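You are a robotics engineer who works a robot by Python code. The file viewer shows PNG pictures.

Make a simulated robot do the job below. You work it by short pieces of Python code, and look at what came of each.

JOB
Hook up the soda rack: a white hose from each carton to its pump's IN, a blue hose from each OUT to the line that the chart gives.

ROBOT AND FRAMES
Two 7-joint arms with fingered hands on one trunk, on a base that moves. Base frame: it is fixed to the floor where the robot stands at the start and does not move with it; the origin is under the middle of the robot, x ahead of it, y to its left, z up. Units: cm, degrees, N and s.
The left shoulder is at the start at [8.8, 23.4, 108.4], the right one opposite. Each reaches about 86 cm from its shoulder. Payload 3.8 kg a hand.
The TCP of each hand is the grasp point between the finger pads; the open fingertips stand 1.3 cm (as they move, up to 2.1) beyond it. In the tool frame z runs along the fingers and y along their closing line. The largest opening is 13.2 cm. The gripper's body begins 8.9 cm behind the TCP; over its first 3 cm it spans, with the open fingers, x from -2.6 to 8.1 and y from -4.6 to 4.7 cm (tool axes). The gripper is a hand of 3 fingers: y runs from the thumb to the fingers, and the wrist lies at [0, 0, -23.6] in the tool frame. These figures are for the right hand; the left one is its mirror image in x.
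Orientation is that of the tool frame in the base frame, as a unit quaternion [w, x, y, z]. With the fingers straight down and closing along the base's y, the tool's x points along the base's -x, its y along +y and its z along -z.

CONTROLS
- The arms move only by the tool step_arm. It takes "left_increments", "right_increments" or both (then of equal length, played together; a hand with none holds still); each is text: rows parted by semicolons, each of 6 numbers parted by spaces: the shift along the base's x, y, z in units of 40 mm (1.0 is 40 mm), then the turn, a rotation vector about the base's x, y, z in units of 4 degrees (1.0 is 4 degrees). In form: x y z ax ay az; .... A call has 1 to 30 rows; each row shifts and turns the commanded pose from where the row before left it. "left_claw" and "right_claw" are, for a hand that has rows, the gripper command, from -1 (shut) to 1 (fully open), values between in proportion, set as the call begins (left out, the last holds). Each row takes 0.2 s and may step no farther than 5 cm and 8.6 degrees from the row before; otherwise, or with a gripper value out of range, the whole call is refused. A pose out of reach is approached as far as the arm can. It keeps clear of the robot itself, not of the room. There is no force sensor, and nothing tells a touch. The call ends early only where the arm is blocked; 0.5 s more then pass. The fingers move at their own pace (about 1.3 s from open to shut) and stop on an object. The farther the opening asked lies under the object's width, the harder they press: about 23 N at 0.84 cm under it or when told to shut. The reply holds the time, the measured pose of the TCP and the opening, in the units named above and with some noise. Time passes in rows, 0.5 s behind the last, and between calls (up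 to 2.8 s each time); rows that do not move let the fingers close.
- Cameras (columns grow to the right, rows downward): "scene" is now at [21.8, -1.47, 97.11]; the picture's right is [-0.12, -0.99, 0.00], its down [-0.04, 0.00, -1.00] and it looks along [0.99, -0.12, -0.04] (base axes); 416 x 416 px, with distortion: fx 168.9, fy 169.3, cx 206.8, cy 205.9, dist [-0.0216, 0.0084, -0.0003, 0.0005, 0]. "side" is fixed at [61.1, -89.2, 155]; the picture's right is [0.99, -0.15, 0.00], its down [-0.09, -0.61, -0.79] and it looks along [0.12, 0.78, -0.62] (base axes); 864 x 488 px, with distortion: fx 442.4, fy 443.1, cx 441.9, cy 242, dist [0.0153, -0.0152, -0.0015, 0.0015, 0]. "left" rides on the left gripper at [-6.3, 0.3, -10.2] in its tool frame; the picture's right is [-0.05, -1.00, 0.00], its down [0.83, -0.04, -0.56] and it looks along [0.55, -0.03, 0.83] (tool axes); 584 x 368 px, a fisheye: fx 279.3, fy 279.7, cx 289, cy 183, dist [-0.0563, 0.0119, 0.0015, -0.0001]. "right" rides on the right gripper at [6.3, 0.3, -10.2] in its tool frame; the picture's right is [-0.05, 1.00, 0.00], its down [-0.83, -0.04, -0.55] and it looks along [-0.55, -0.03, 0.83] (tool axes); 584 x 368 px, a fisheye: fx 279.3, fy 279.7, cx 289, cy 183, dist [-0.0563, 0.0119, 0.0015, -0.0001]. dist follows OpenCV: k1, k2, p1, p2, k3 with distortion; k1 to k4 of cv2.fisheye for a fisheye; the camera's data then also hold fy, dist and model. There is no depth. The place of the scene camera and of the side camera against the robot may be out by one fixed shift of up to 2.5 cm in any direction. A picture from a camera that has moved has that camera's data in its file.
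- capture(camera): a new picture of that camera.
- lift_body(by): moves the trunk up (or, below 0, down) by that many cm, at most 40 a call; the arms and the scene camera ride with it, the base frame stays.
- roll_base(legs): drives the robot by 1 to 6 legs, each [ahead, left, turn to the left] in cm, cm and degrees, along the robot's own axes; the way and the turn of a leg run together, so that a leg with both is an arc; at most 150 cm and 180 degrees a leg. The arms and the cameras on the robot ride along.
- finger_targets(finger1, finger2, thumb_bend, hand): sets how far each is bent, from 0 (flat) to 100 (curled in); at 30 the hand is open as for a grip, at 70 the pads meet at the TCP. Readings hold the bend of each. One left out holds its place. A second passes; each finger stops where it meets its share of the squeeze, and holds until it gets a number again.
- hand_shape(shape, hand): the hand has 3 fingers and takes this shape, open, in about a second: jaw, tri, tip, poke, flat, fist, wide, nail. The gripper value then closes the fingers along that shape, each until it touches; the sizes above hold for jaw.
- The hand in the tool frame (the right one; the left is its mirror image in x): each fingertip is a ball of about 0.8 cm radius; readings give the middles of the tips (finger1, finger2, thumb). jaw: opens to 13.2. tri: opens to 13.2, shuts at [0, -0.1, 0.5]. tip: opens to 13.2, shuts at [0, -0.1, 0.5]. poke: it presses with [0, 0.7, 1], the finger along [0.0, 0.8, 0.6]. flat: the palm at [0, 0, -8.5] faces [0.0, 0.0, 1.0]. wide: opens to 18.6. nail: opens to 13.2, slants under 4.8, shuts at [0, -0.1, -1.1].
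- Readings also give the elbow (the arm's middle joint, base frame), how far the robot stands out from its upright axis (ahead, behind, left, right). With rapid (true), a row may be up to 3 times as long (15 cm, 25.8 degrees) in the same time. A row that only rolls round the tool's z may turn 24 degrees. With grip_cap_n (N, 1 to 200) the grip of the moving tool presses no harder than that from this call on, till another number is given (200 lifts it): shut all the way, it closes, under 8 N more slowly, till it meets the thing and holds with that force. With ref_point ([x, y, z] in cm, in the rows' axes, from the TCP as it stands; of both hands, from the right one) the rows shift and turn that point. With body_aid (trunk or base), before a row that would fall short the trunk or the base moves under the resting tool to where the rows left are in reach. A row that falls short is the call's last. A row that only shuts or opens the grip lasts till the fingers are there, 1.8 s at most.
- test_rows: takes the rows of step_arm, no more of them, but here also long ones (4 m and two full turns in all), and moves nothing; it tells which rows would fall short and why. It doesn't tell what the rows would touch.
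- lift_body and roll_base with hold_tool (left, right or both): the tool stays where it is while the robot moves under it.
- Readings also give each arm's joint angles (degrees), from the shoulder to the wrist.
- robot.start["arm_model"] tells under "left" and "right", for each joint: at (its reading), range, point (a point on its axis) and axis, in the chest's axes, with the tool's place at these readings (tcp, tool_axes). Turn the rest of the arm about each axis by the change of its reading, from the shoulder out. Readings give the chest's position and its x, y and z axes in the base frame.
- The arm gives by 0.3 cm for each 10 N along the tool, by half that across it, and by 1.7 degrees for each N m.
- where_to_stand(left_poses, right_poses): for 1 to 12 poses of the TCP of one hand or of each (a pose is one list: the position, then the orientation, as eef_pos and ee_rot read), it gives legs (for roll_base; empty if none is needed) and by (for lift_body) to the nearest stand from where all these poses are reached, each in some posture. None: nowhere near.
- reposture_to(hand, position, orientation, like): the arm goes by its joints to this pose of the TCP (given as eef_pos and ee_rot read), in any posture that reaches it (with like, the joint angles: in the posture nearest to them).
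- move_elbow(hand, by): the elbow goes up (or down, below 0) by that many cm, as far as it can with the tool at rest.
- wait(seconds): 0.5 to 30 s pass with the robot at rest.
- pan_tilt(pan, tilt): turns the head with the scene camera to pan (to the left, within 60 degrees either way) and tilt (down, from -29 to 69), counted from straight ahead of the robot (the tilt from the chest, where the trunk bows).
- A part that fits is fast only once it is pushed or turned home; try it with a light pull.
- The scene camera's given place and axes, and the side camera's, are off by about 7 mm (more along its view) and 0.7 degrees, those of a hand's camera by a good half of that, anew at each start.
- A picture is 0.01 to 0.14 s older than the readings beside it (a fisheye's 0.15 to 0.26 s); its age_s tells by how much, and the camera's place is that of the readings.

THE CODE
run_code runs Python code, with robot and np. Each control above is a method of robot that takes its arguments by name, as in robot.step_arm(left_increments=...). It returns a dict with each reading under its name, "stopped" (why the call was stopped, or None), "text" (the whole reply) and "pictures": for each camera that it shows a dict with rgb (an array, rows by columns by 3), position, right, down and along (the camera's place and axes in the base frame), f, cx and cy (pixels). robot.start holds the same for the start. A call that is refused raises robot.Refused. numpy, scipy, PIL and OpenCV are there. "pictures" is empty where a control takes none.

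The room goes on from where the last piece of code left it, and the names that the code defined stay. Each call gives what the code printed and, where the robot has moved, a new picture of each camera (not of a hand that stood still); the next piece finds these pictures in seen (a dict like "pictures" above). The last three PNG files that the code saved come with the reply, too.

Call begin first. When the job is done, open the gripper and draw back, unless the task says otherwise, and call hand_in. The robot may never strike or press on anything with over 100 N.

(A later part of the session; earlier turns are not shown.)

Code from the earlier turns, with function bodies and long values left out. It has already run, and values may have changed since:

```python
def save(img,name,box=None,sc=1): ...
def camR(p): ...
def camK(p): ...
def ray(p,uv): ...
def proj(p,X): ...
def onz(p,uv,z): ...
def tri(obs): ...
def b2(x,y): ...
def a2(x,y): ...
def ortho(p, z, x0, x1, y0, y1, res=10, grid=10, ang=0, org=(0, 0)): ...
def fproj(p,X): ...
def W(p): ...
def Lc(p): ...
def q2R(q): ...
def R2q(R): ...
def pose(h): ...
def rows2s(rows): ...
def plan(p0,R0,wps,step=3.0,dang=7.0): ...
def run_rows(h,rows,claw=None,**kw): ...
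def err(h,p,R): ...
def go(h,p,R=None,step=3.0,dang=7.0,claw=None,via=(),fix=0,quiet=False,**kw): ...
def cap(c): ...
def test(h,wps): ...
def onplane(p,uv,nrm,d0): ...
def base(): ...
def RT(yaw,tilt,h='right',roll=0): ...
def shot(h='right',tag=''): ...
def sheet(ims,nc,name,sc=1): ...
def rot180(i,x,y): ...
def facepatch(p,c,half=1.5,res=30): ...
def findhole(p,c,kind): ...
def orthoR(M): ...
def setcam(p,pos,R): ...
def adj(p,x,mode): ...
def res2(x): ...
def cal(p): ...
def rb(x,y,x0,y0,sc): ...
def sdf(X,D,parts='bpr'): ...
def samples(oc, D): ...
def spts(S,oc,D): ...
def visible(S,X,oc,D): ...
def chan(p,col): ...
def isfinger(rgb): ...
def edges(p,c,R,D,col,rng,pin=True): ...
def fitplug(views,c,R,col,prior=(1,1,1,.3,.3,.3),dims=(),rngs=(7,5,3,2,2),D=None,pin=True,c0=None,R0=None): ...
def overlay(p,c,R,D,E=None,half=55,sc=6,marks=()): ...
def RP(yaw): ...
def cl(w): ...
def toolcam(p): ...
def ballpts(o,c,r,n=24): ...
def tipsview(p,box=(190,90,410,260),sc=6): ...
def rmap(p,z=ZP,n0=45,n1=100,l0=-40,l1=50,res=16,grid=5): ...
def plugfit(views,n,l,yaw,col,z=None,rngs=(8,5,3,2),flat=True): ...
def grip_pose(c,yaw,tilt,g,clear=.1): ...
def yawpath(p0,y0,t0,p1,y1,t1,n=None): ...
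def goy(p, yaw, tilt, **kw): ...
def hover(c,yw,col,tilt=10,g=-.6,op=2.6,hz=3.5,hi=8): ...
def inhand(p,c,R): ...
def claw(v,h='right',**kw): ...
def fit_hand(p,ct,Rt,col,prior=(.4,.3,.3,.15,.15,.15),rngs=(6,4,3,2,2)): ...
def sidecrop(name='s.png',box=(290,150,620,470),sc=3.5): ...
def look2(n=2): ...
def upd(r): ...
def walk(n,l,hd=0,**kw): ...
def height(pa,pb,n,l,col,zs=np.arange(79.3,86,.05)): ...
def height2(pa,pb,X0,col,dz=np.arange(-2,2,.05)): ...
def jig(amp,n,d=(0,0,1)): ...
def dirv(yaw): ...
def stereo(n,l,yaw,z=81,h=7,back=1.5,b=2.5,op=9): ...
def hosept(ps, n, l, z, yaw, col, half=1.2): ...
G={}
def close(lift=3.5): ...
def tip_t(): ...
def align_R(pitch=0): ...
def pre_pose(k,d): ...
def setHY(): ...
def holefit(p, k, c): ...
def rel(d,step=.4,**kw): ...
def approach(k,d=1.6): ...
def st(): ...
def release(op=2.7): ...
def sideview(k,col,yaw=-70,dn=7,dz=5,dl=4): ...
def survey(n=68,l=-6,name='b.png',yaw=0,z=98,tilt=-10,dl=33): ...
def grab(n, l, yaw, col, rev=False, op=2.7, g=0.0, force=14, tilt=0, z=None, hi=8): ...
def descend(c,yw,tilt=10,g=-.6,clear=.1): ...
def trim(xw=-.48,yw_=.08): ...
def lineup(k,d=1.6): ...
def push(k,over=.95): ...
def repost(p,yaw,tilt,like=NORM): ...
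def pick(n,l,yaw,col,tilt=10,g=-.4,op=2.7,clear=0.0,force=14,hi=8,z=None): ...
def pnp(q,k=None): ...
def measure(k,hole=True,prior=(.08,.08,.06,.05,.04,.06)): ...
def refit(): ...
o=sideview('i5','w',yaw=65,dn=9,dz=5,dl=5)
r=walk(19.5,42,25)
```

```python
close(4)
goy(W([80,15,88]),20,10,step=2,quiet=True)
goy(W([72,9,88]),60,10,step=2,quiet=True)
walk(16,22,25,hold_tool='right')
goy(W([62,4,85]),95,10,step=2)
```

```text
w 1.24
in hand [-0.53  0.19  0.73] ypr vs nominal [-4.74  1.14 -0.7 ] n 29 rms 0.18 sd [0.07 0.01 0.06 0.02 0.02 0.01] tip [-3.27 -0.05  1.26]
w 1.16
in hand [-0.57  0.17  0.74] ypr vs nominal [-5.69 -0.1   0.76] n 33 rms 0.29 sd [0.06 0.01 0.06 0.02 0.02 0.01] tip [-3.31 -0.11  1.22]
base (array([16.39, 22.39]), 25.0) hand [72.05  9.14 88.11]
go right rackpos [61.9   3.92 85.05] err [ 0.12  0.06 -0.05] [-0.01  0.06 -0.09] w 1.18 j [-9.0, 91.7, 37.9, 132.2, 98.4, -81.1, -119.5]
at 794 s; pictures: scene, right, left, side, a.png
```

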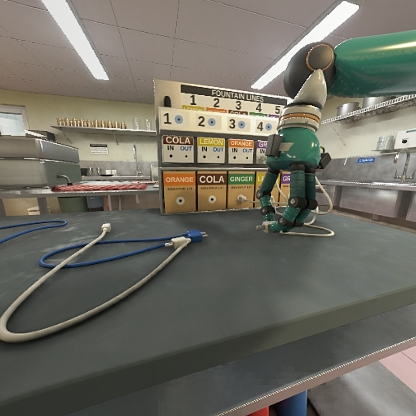

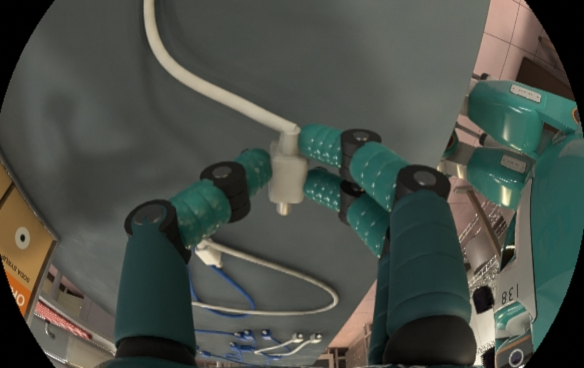

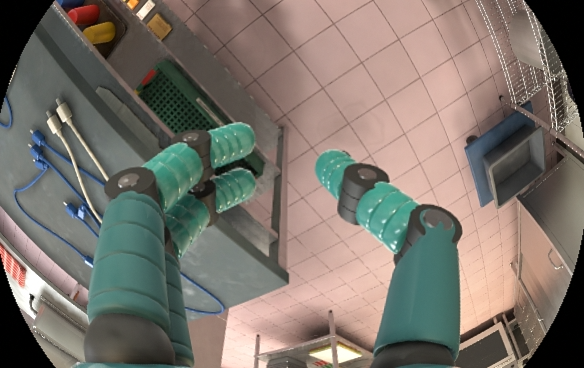

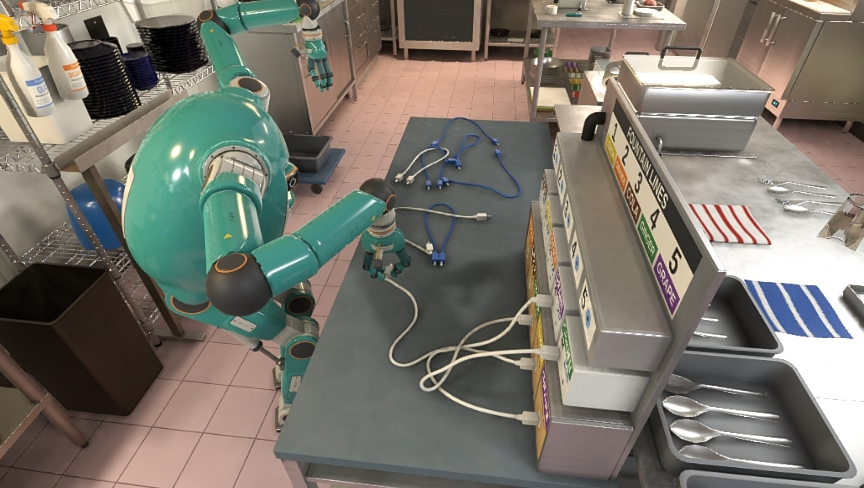

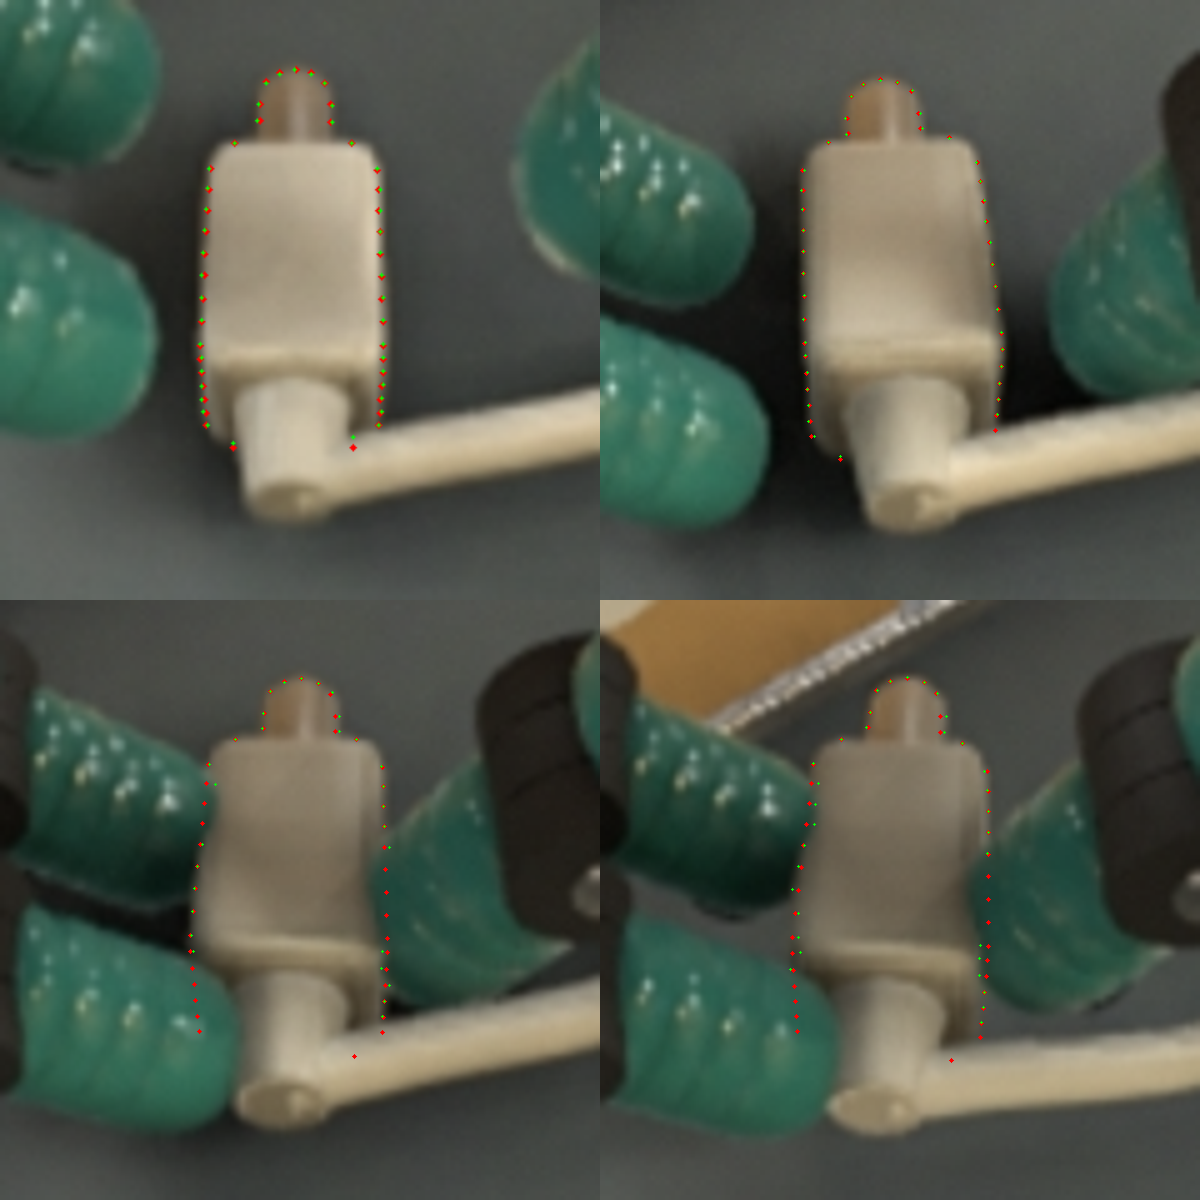

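```python
def setdown(n,l,yaw,tilt=10,op=2.7,up=8):
    goy(W([n,l,82.2]),yaw,tilt,step=1.5,quiet=True)
    goy(W([n,l,80.8]),yaw,tilt,step=.6,quiet=True)
    claw(cl(op),grip_cap_n=200);upd(robot.wait(seconds=.5))
    goy(W([n,l,83]),yaw,tilt,step=1,quiet=True);goy(W([n,l,81+up]),yaw,tilt,step=2,quiet=True)
goy(W([60,9,84]),108,10,step=1.5)
setdown(60,9,108)
goy(W([68,14,96]),40,10,quiet=True)
p=survey(n=68,l=14,z=100)
```

```text
go right rackpos [60.09  9.09 83.91] err [-0.11 -0.06  0.09] [ 0.18 -0.13  0.2 ] w 1.18 j [-4.9, 108.5, 26.1, 134.4, 103.1, -65.6, -124.0]
at 806 s; pictures: scene, right, side, b.png
```

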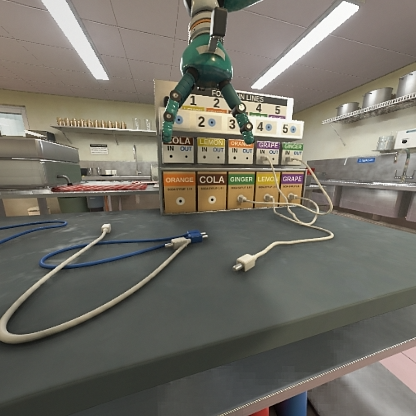

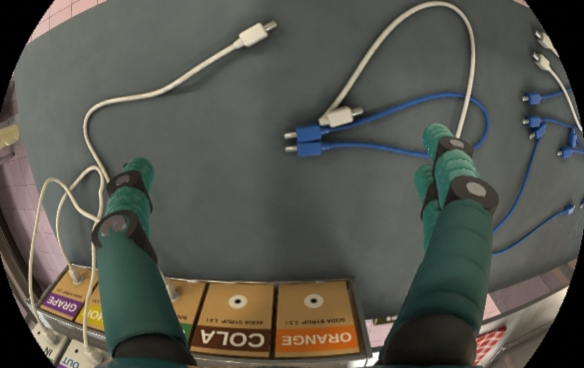

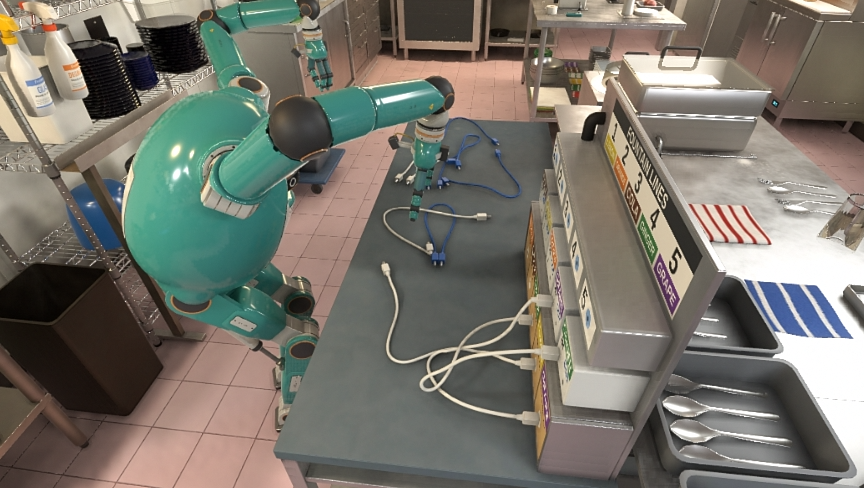

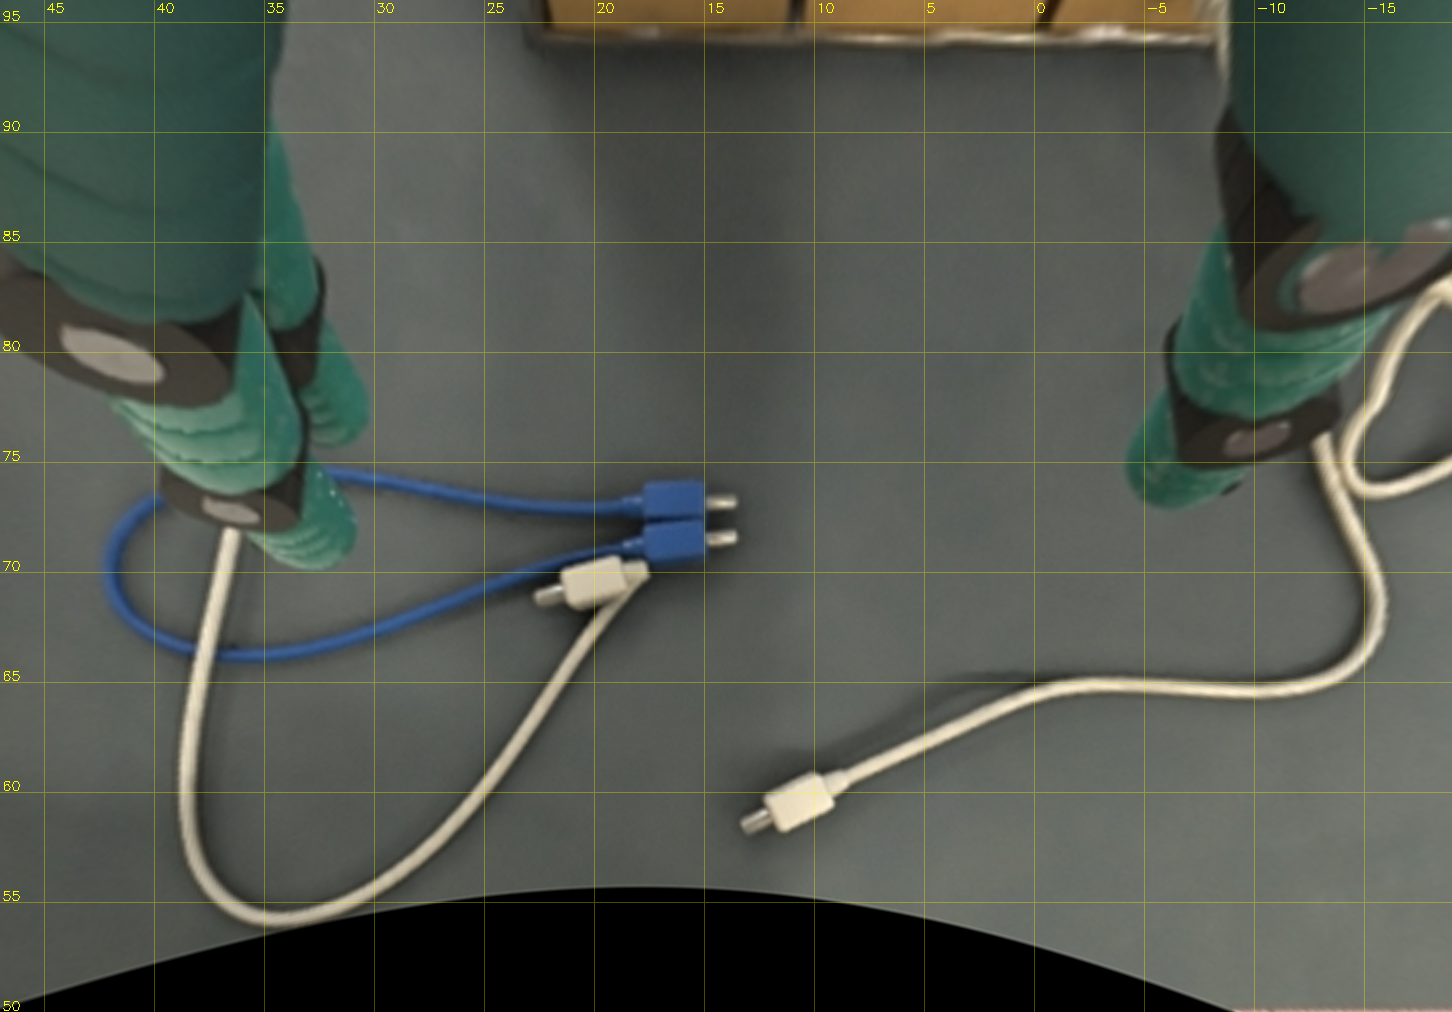

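```python
walk(19.5,48,25)
pick(82.8,36.3,7,'w',tilt=12)
sheet(G['ov'],2,'a.png')
```

```text
base (array([19.41, 47.3 ]), 24.799999999999997) hand [71.14 39.76 99.94]
go right rackpos [80.98 36.13 84.29] err [-0.2  -0.13  0.02] [ 0.11 -0.04  0.04] w 2.72 j [-24.1, 135.3, 33.0, 105.3, 105.1, -50.4, -32.4]
plug [82.52 36.19 79.95] [6.76 0.97 0.73] n 40 rms 0.18
down: err [ 0.02 -0.12 -0.  ]
expected [-0.32  0.22  0.84]
in hand [-0.51  0.1   0.95] ypr vs nominal [-0.5   3.33  0.12] n 38 rms 0.17 sd [0.05 0.01 0.04 0.01 0.02 0.01] tip [-3.24  0.07  1.6 ]
in hand [-0.5   0.12  0.94] ypr vs nominal [-0.23  3.07  0.65] n 38 rms 0.20 sd [0.05 0.01 0.03 0.02 0.02 0.01] tip [-3.23  0.11  1.58]
at 817 s; pictures: scene, right, left, side, a.png
```

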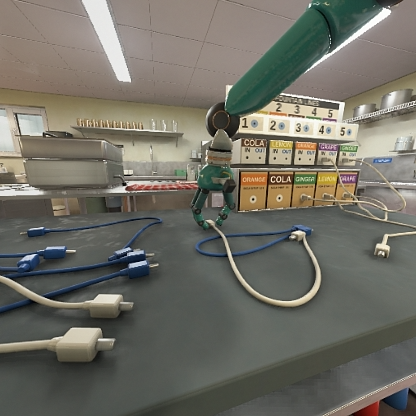

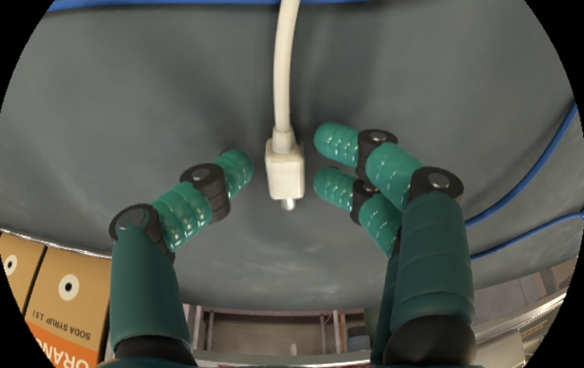

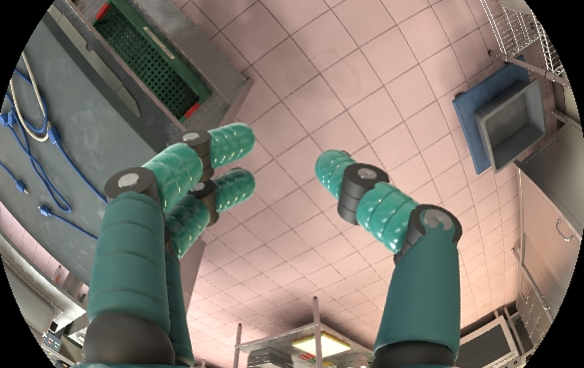

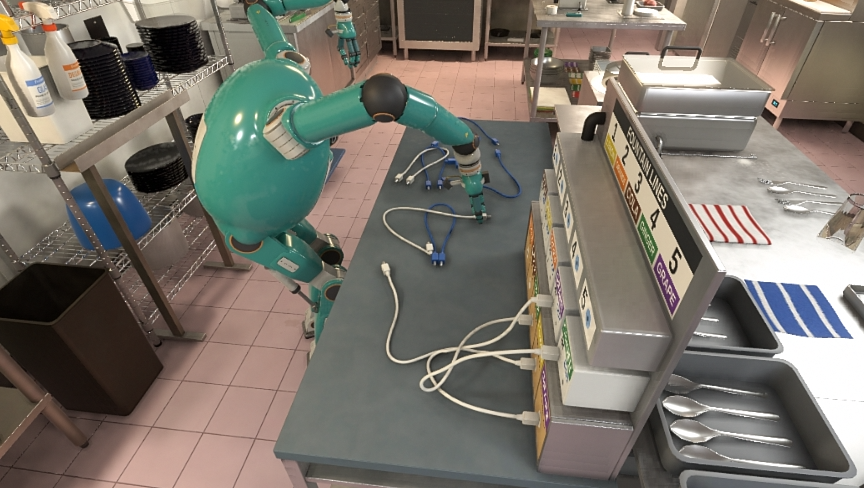

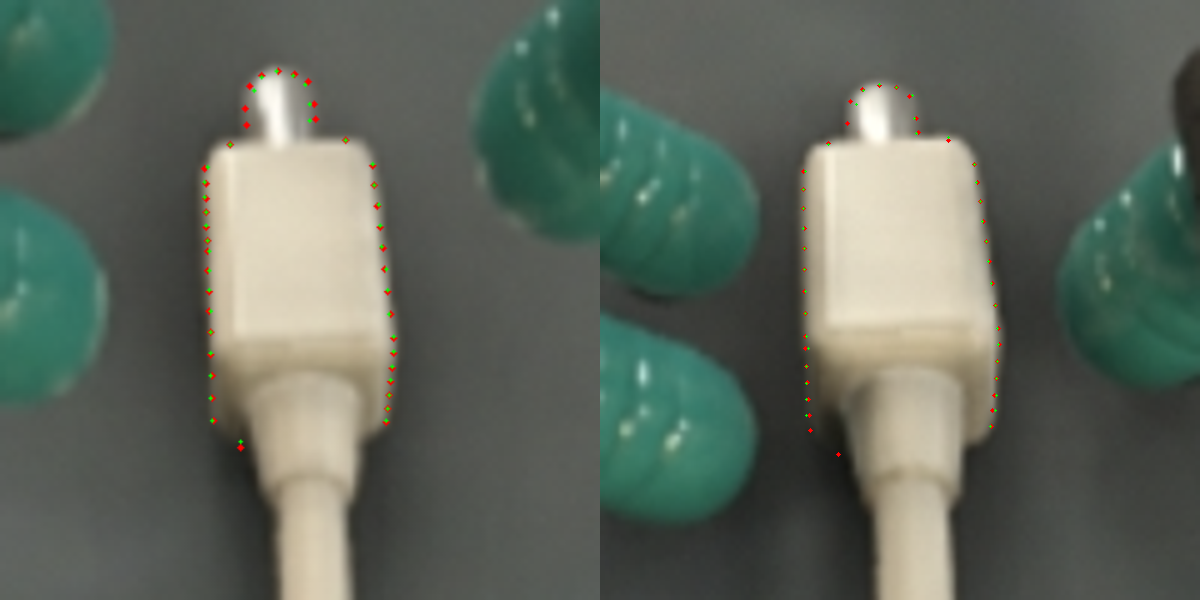

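```python
close(4)
goy(W([79,33,100]),7,25,step=2,quiet=True)
goy(W([77,28,118]),7,50,step=2)
goy(W([77,26,136]),7,70,step=2)
upd(robot.wait(seconds=1));None
```

```text
w 1.24
in hand [-0.62  0.1   0.98] ypr vs nominal [-2.61  3.55 -2.38] n 26 rms 0.27 sd [0.06 0.01 0.06 0.02 0.03 0.01] tip [-3.34 -0.02  1.63]
w 1.24
in hand [-0.66  0.11  1.01] ypr vs nominal [-1.43  2.6  -1.07] n 24 rms 0.30 sd [0.05 0.01 0.06 0.02 0.03 0.01] tip [-3.39  0.04  1.62]
go right rackpos [ 76.97  27.8  117.96] err [0.07 0.18 0.04] [ 0.04 -0.32  0.05] w 1.24 j [25.1, 102.0, 55.6, 121.1, 83.5, -103.3, -35.8]
go right rackpos [ 77.01  26.19 136.  ] err [-0.05 -0.18 -0.  ] [-0.2   0.1  -0.01] w 1.24 j [33.3, 113.8, 60.3, 104.6, 77.3, -97.9, -46.5]
at 829 s; pictures: scene, right, side, a.png
```

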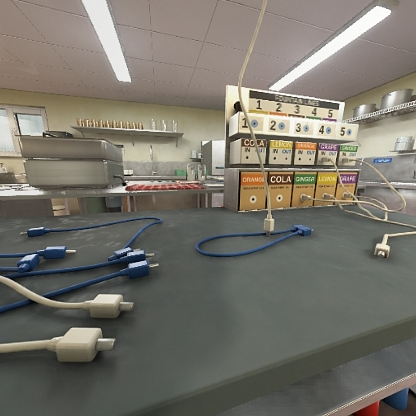

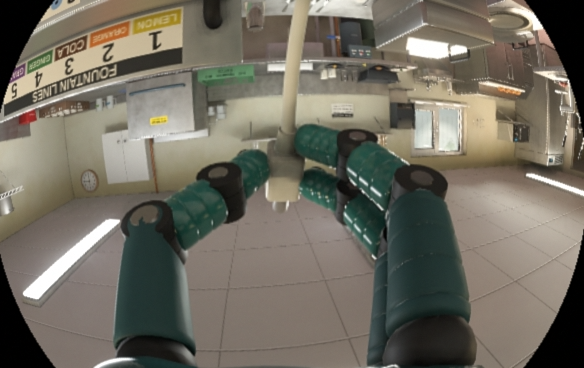

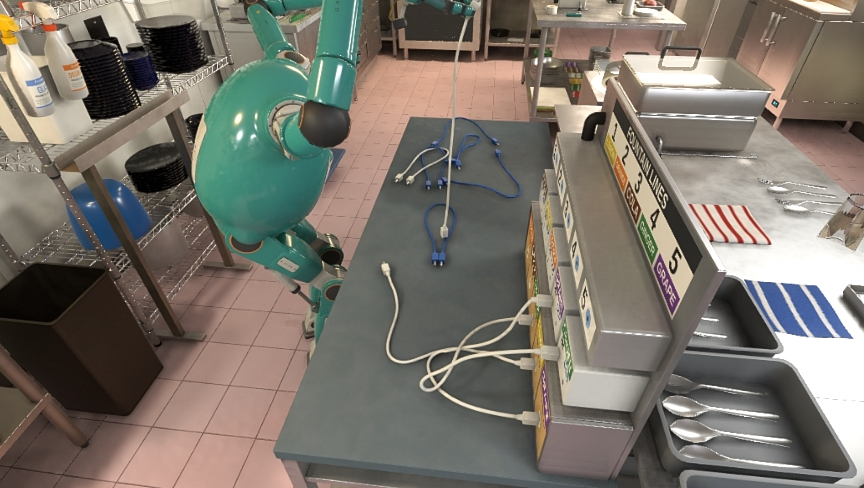

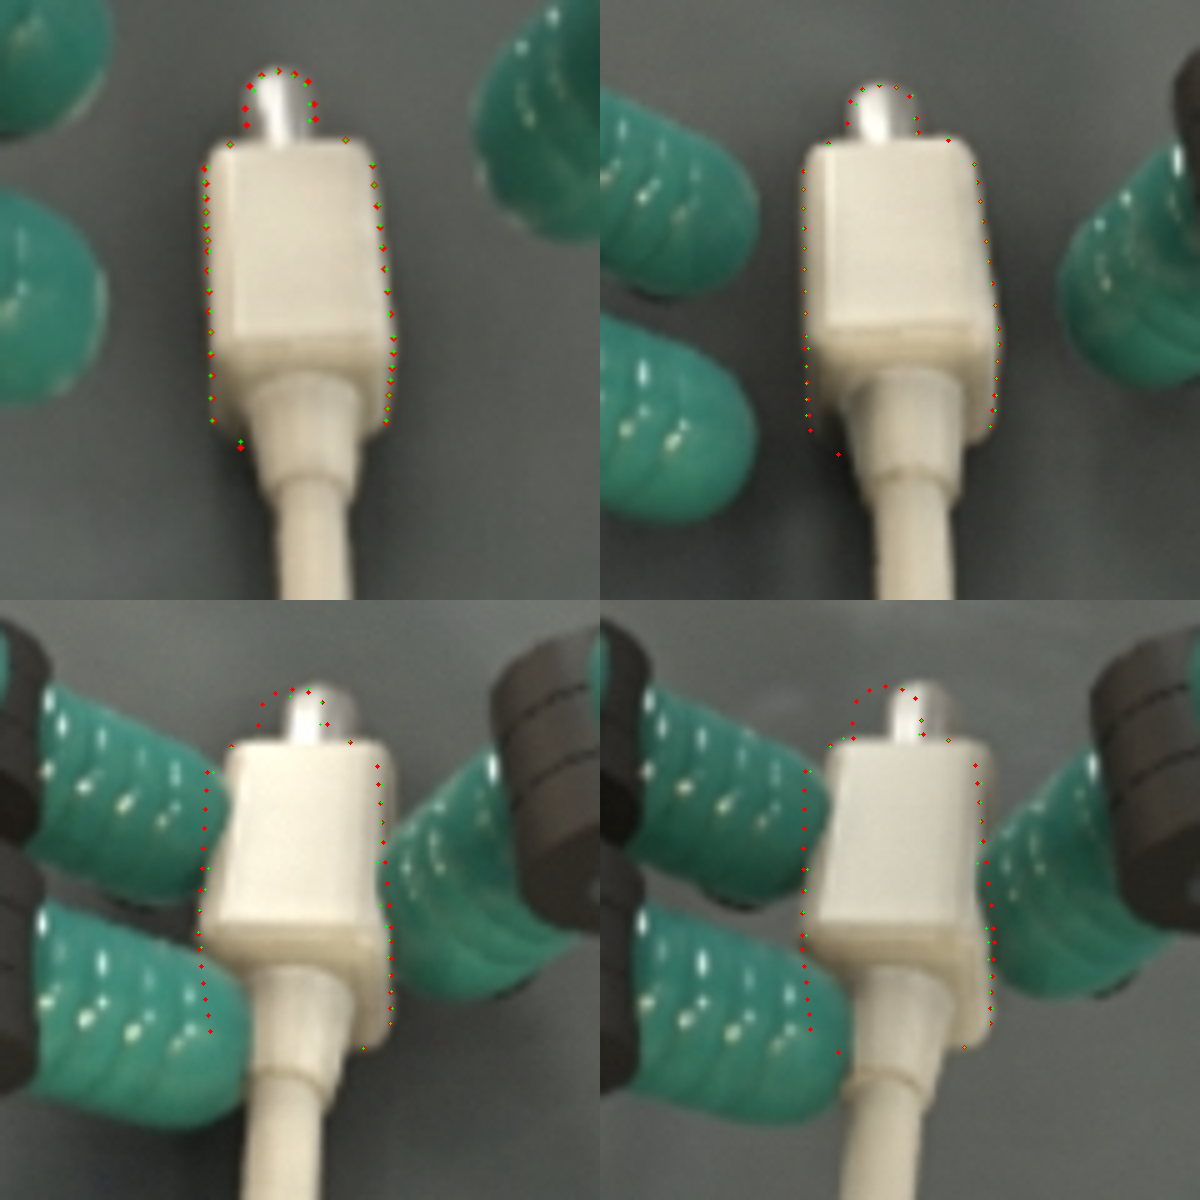

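```python
goy(W([78,27,140]),7,70,step=1.5,quiet=True)
goy(W([83,47,140]),0,70,step=1.5)
upd(robot.wait(seconds=2))
goy(W([83,46.5,136.5]),0,70,step=1)
p1=cap('side')
goy(W([83,41,133.5]),0,68,step=1.2,quiet=True)
goy(W([83,32,127]),0,60,step=1.5)
```

```text
!! right hand out of reach, approached as far as the arm can: row 13 (row 13: joint 2 at its end (1 is at the shoulder); short by 0.9 cm and 0.0 degrees)
go right rackpos [ 82.46  44.88 139.98] err [1.06 1.91 0.02] [ 0.43  0.01 -1.08] w 1.23 j [-7.6, 146.7, 87.4, 80.0, 67.7, -94.4, -32.9]
go right rackpos [ 83.07  46.37 136.42] err [-0.04  0.15  0.08] [-0.13 -0.1   0.09] w 1.23 j [-9.9, 146.2, 85.3, 85.5, 67.0, -93.4, -25.8]
go right rackpos [ 83.15  31.96 126.85] err [-0.14  0.08  0.15] [-0.01 -0.35  0.19] w 1.23 j [-9.8, 119.8, 84.1, 104.5, 72.8, -95.1, -31.8]
at 841 s; pictures: scene, right, side
```

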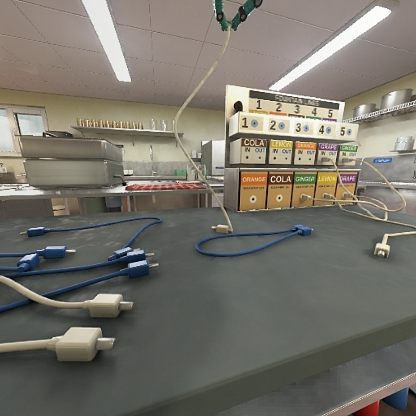

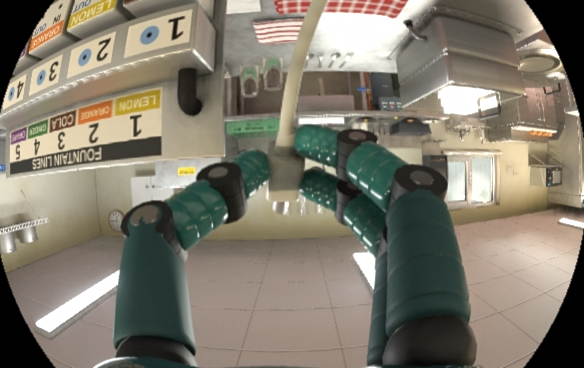

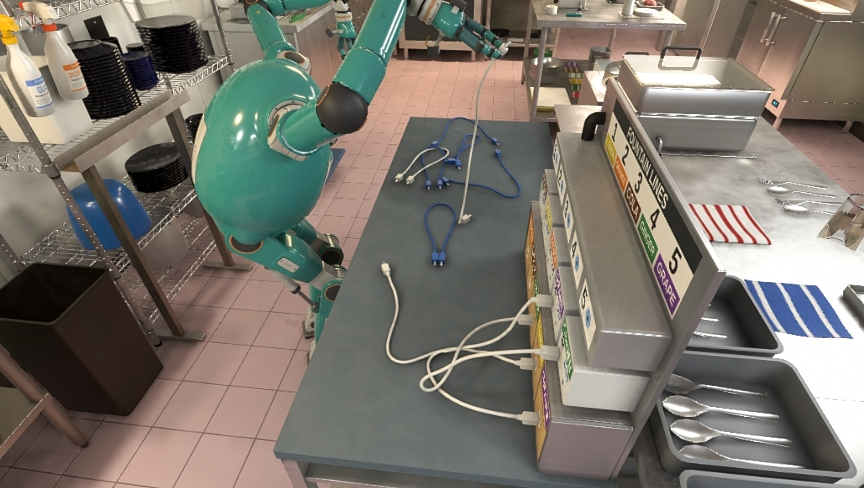

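```python
goy(W([83,28,139]),0,70,step=1.5)
upd(robot.wait(seconds=2))
ims=[cap('scene')['rgb']]
goy(W([83,28,136.5]),0,70,step=.8,quiet=True);ims.append(cap('scene')['rgb'])
goy(W([83,31,135]),0,70,step=.8,quiet=True);ims.append(cap('scene')['rgb'])
goy(W([83,36,132]),0,68,step=1,quiet=True);ims.append(cap('scene')['rgb'])
sheet([i[0:280,160:340] for i in ims],4,'a.png',2.5)
```

```text
go right rackpos [ 82.83  27.83 139.05] err [ 0.21  0.12 -0.05] [0.31 0.1  0.09] w 1.23 j [-3.5, 123.6, 90.2, 90.3, 66.8, -96.0, -46.8]
at 851 s; pictures: scene, right, side, a.png
```

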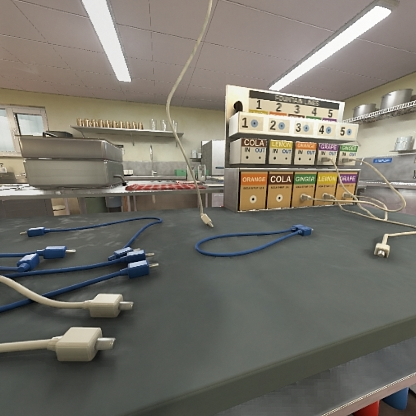

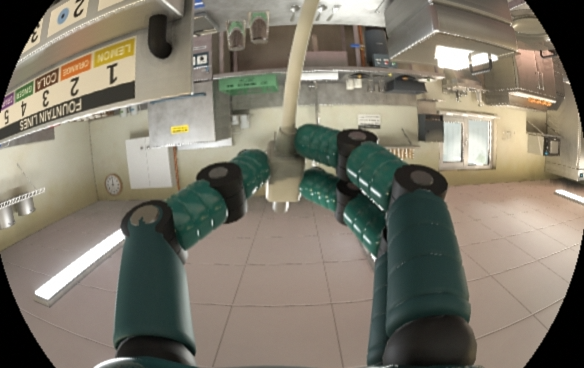

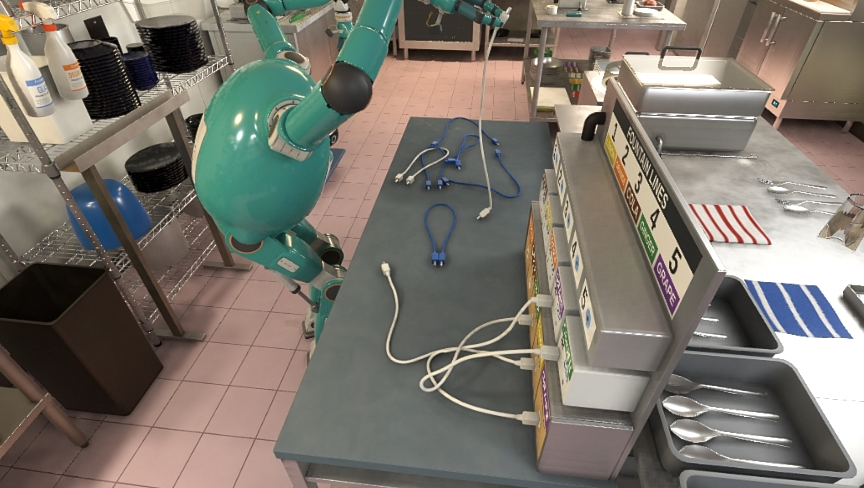

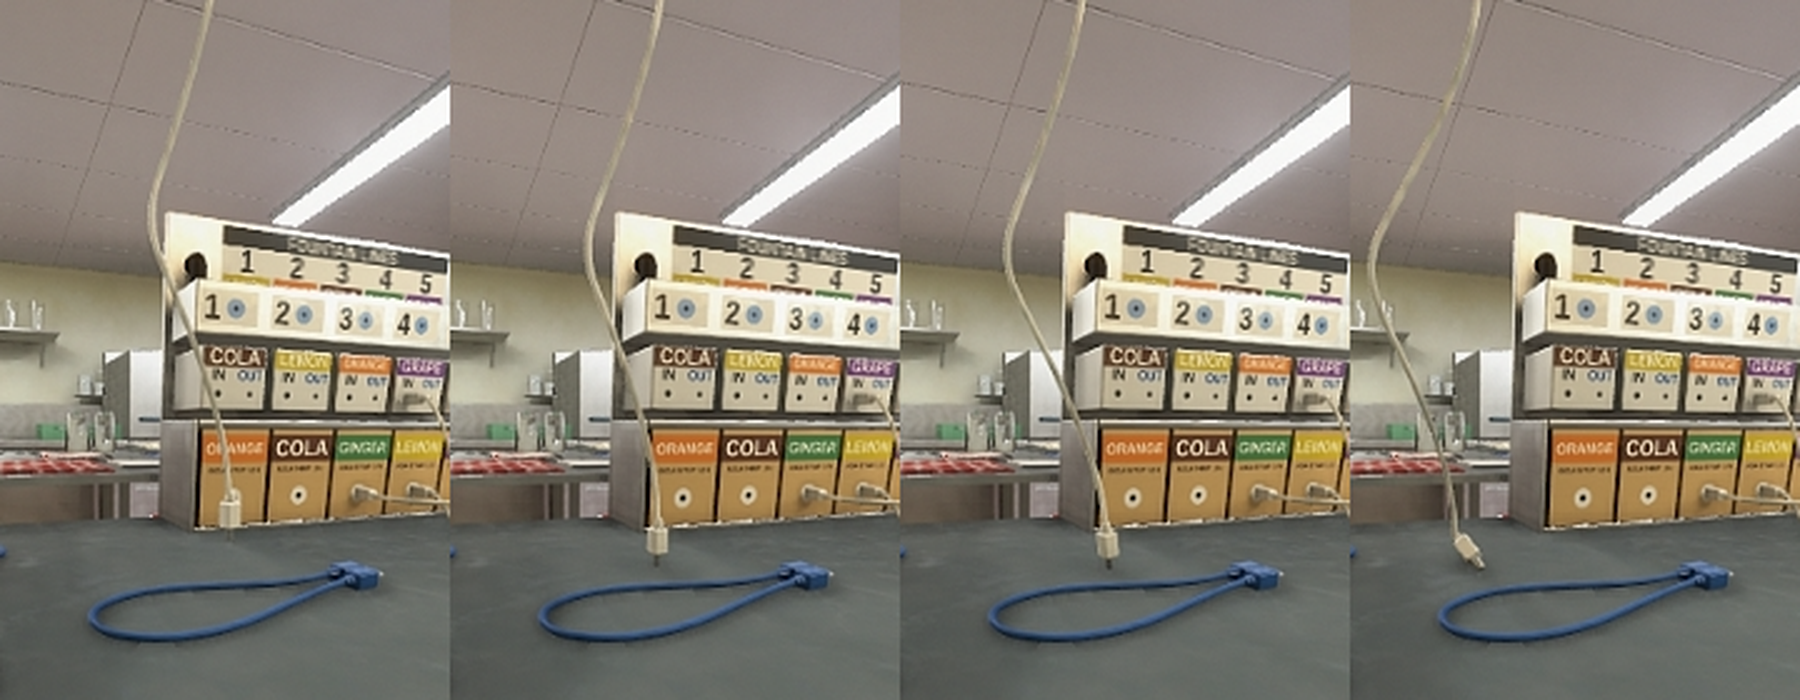

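```python
ims=[]
goy(W([85,37,124]),0,58,step=1.2,quiet=True);ims.append(cap('scene')['rgb'])
goy(W([87,35,114]),0,45,step=1.2,quiet=True);ims.append(cap('scene')['rgb'])
goy(W([88,31,104]),0,30,step=1.2);ims.append(cap('scene')['rgb'])
sheet([i[0:280,100:340] for i in ims],3,'a.png',2.5)
```

```text
go right rackpos [ 87.92  30.94 103.96] err [0.1  0.03 0.04] [ 0.23  0.   -0.01] w 1.23 j [-31.3, 119.5, 73.6, 97.5, 88.0, -80.2, -34.2]
at 859 s; pictures: scene, right, side, a.png
```

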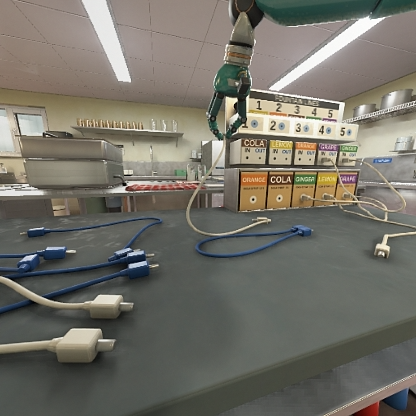

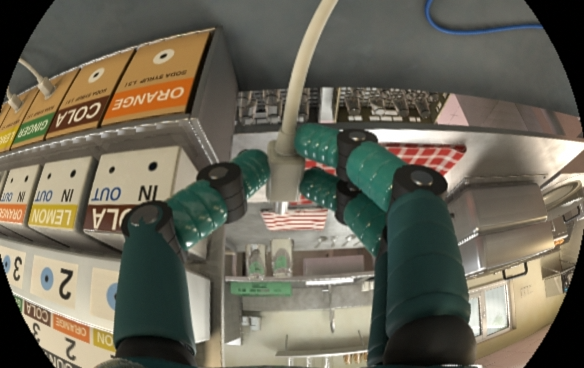

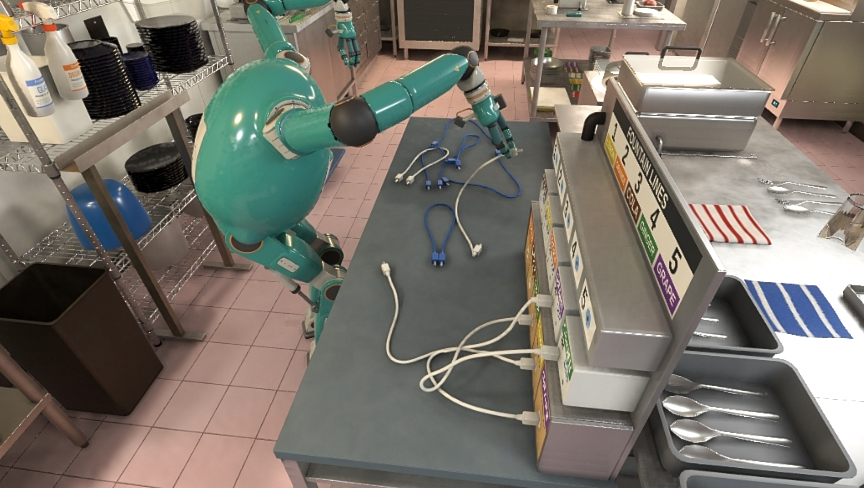

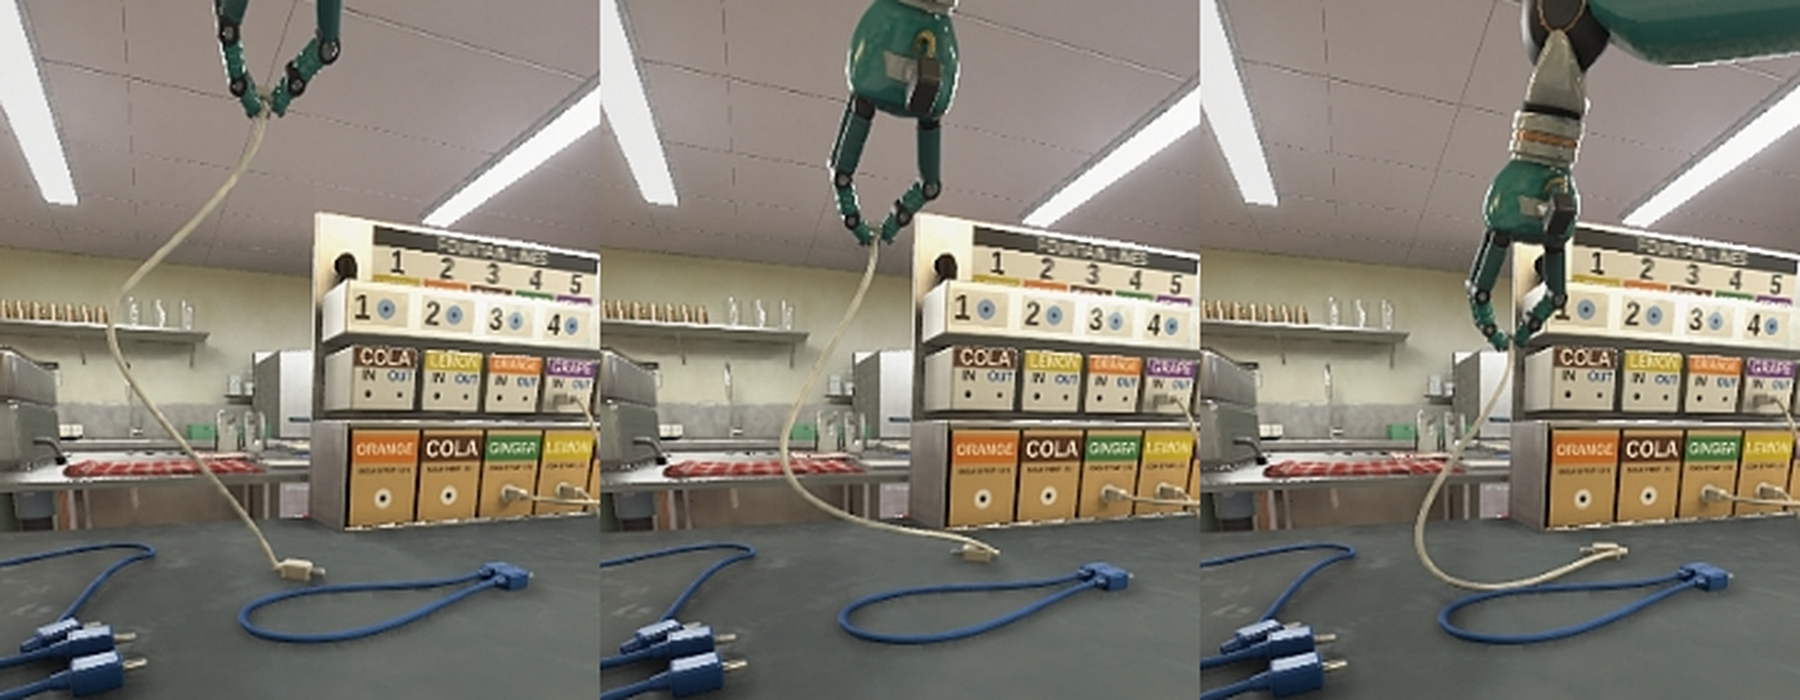

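```python
goy(W([86,24,103]),0,20,step=1.5,quiet=True)
walk(20.5,36,25,hold_tool='right')
ims=[]
goy(W([87,4,101]),0,15,step=1.5);ims.append(cap('scene')['rgb'])
goy(W([87,5,92]),0,12,step=1.2,quiet=True);ims.append(cap('scene')['rgb'])
goy(W([87,17,88]),0,12,step=1.2);ims.append(cap('scene')['rgb'])
sheet([i[100:280,140:380] for i in ims],3,'a.png',2.5)
```

```text
base (array([20.46, 36.36]), 25.1) hand [ 85.91  24.32 102.96]
go right rackpos [ 87.14   3.89 101.23] err [-0.1   0.14 -0.23] [ 0.2   0.03 -0.31] w 1.23 j [-30.1, 107.2, 70.2, 83.2, 96.6, -90.4, -61.6]
go right rackpos [87.09 17.06 87.99] err [-0.1  -0.03  0.01] [ 0.12 -0.32  0.23] w 1.23 j [-40.5, 122.6, 58.4, 92.4, 101.2, -67.3, -41.6]
at 871 s; pictures: scene, right, left, side, a.png
```

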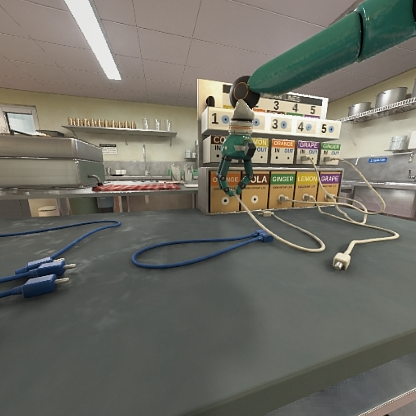

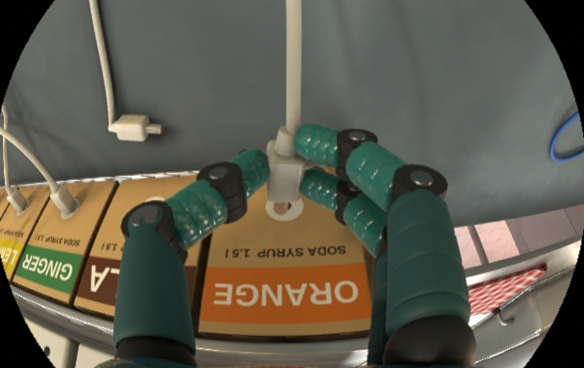

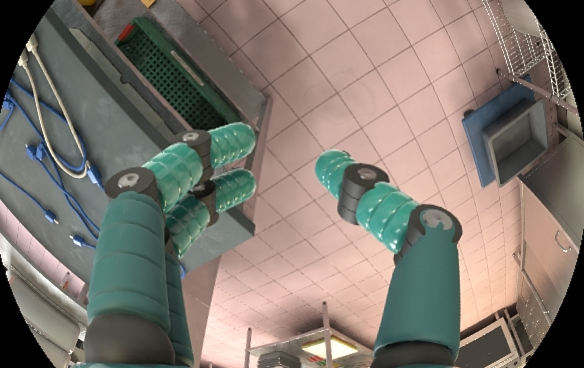

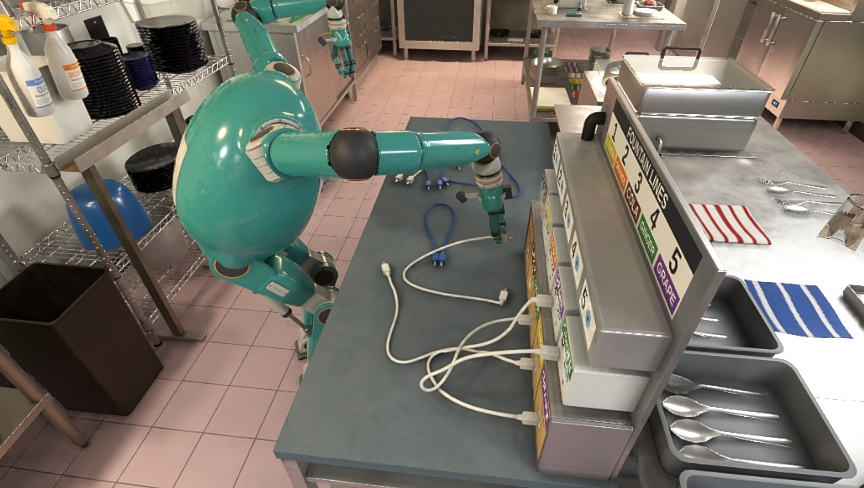

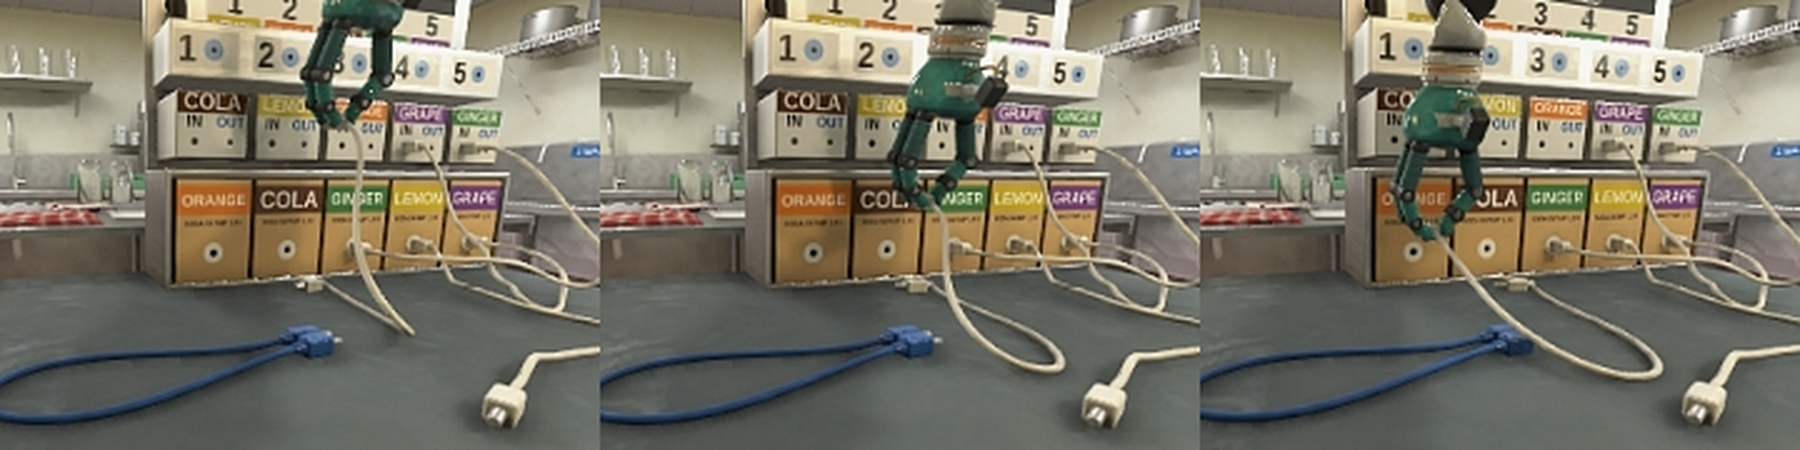

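```python
ims=[]
goy(W([83,12,104]),-10,15,step=1.5,quiet=True);ims.append(cap('side')['rgb'])
goy(W([85,6,106]),-80,15,step=1.5,dang=5);ims.append(cap('side')['rgb'])
goy(W([86,14,96]),-80,12,step=1.2,quiet=True);ims.append(cap('side')['rgb'])
goy(W([87,22,87]),-75,12,step=1.2);ims.append(cap('side')['rgb'])
sheet([i[150:400,350:580] for i in ims],4,'a.png',2)
```

```text
go right rackpos [ 84.87   6.16 105.98] err [ 0.09 -0.19  0.02] [-0.04 -0.2  -0.01] w 1.22 j [-20.2, 122.9, 59.7, 73.3, 98.4, -108.9, 19.3]
go right rackpos [87.2  22.01 86.95] err [-0.2   0.04  0.05] [ 0.18 -0.48  0.35] w 1.22 j [-45.0, 141.5, 58.0, 77.8, 108.5, -77.7, 34.2]
at 883 s; pictures: scene, right, side, a.png
```

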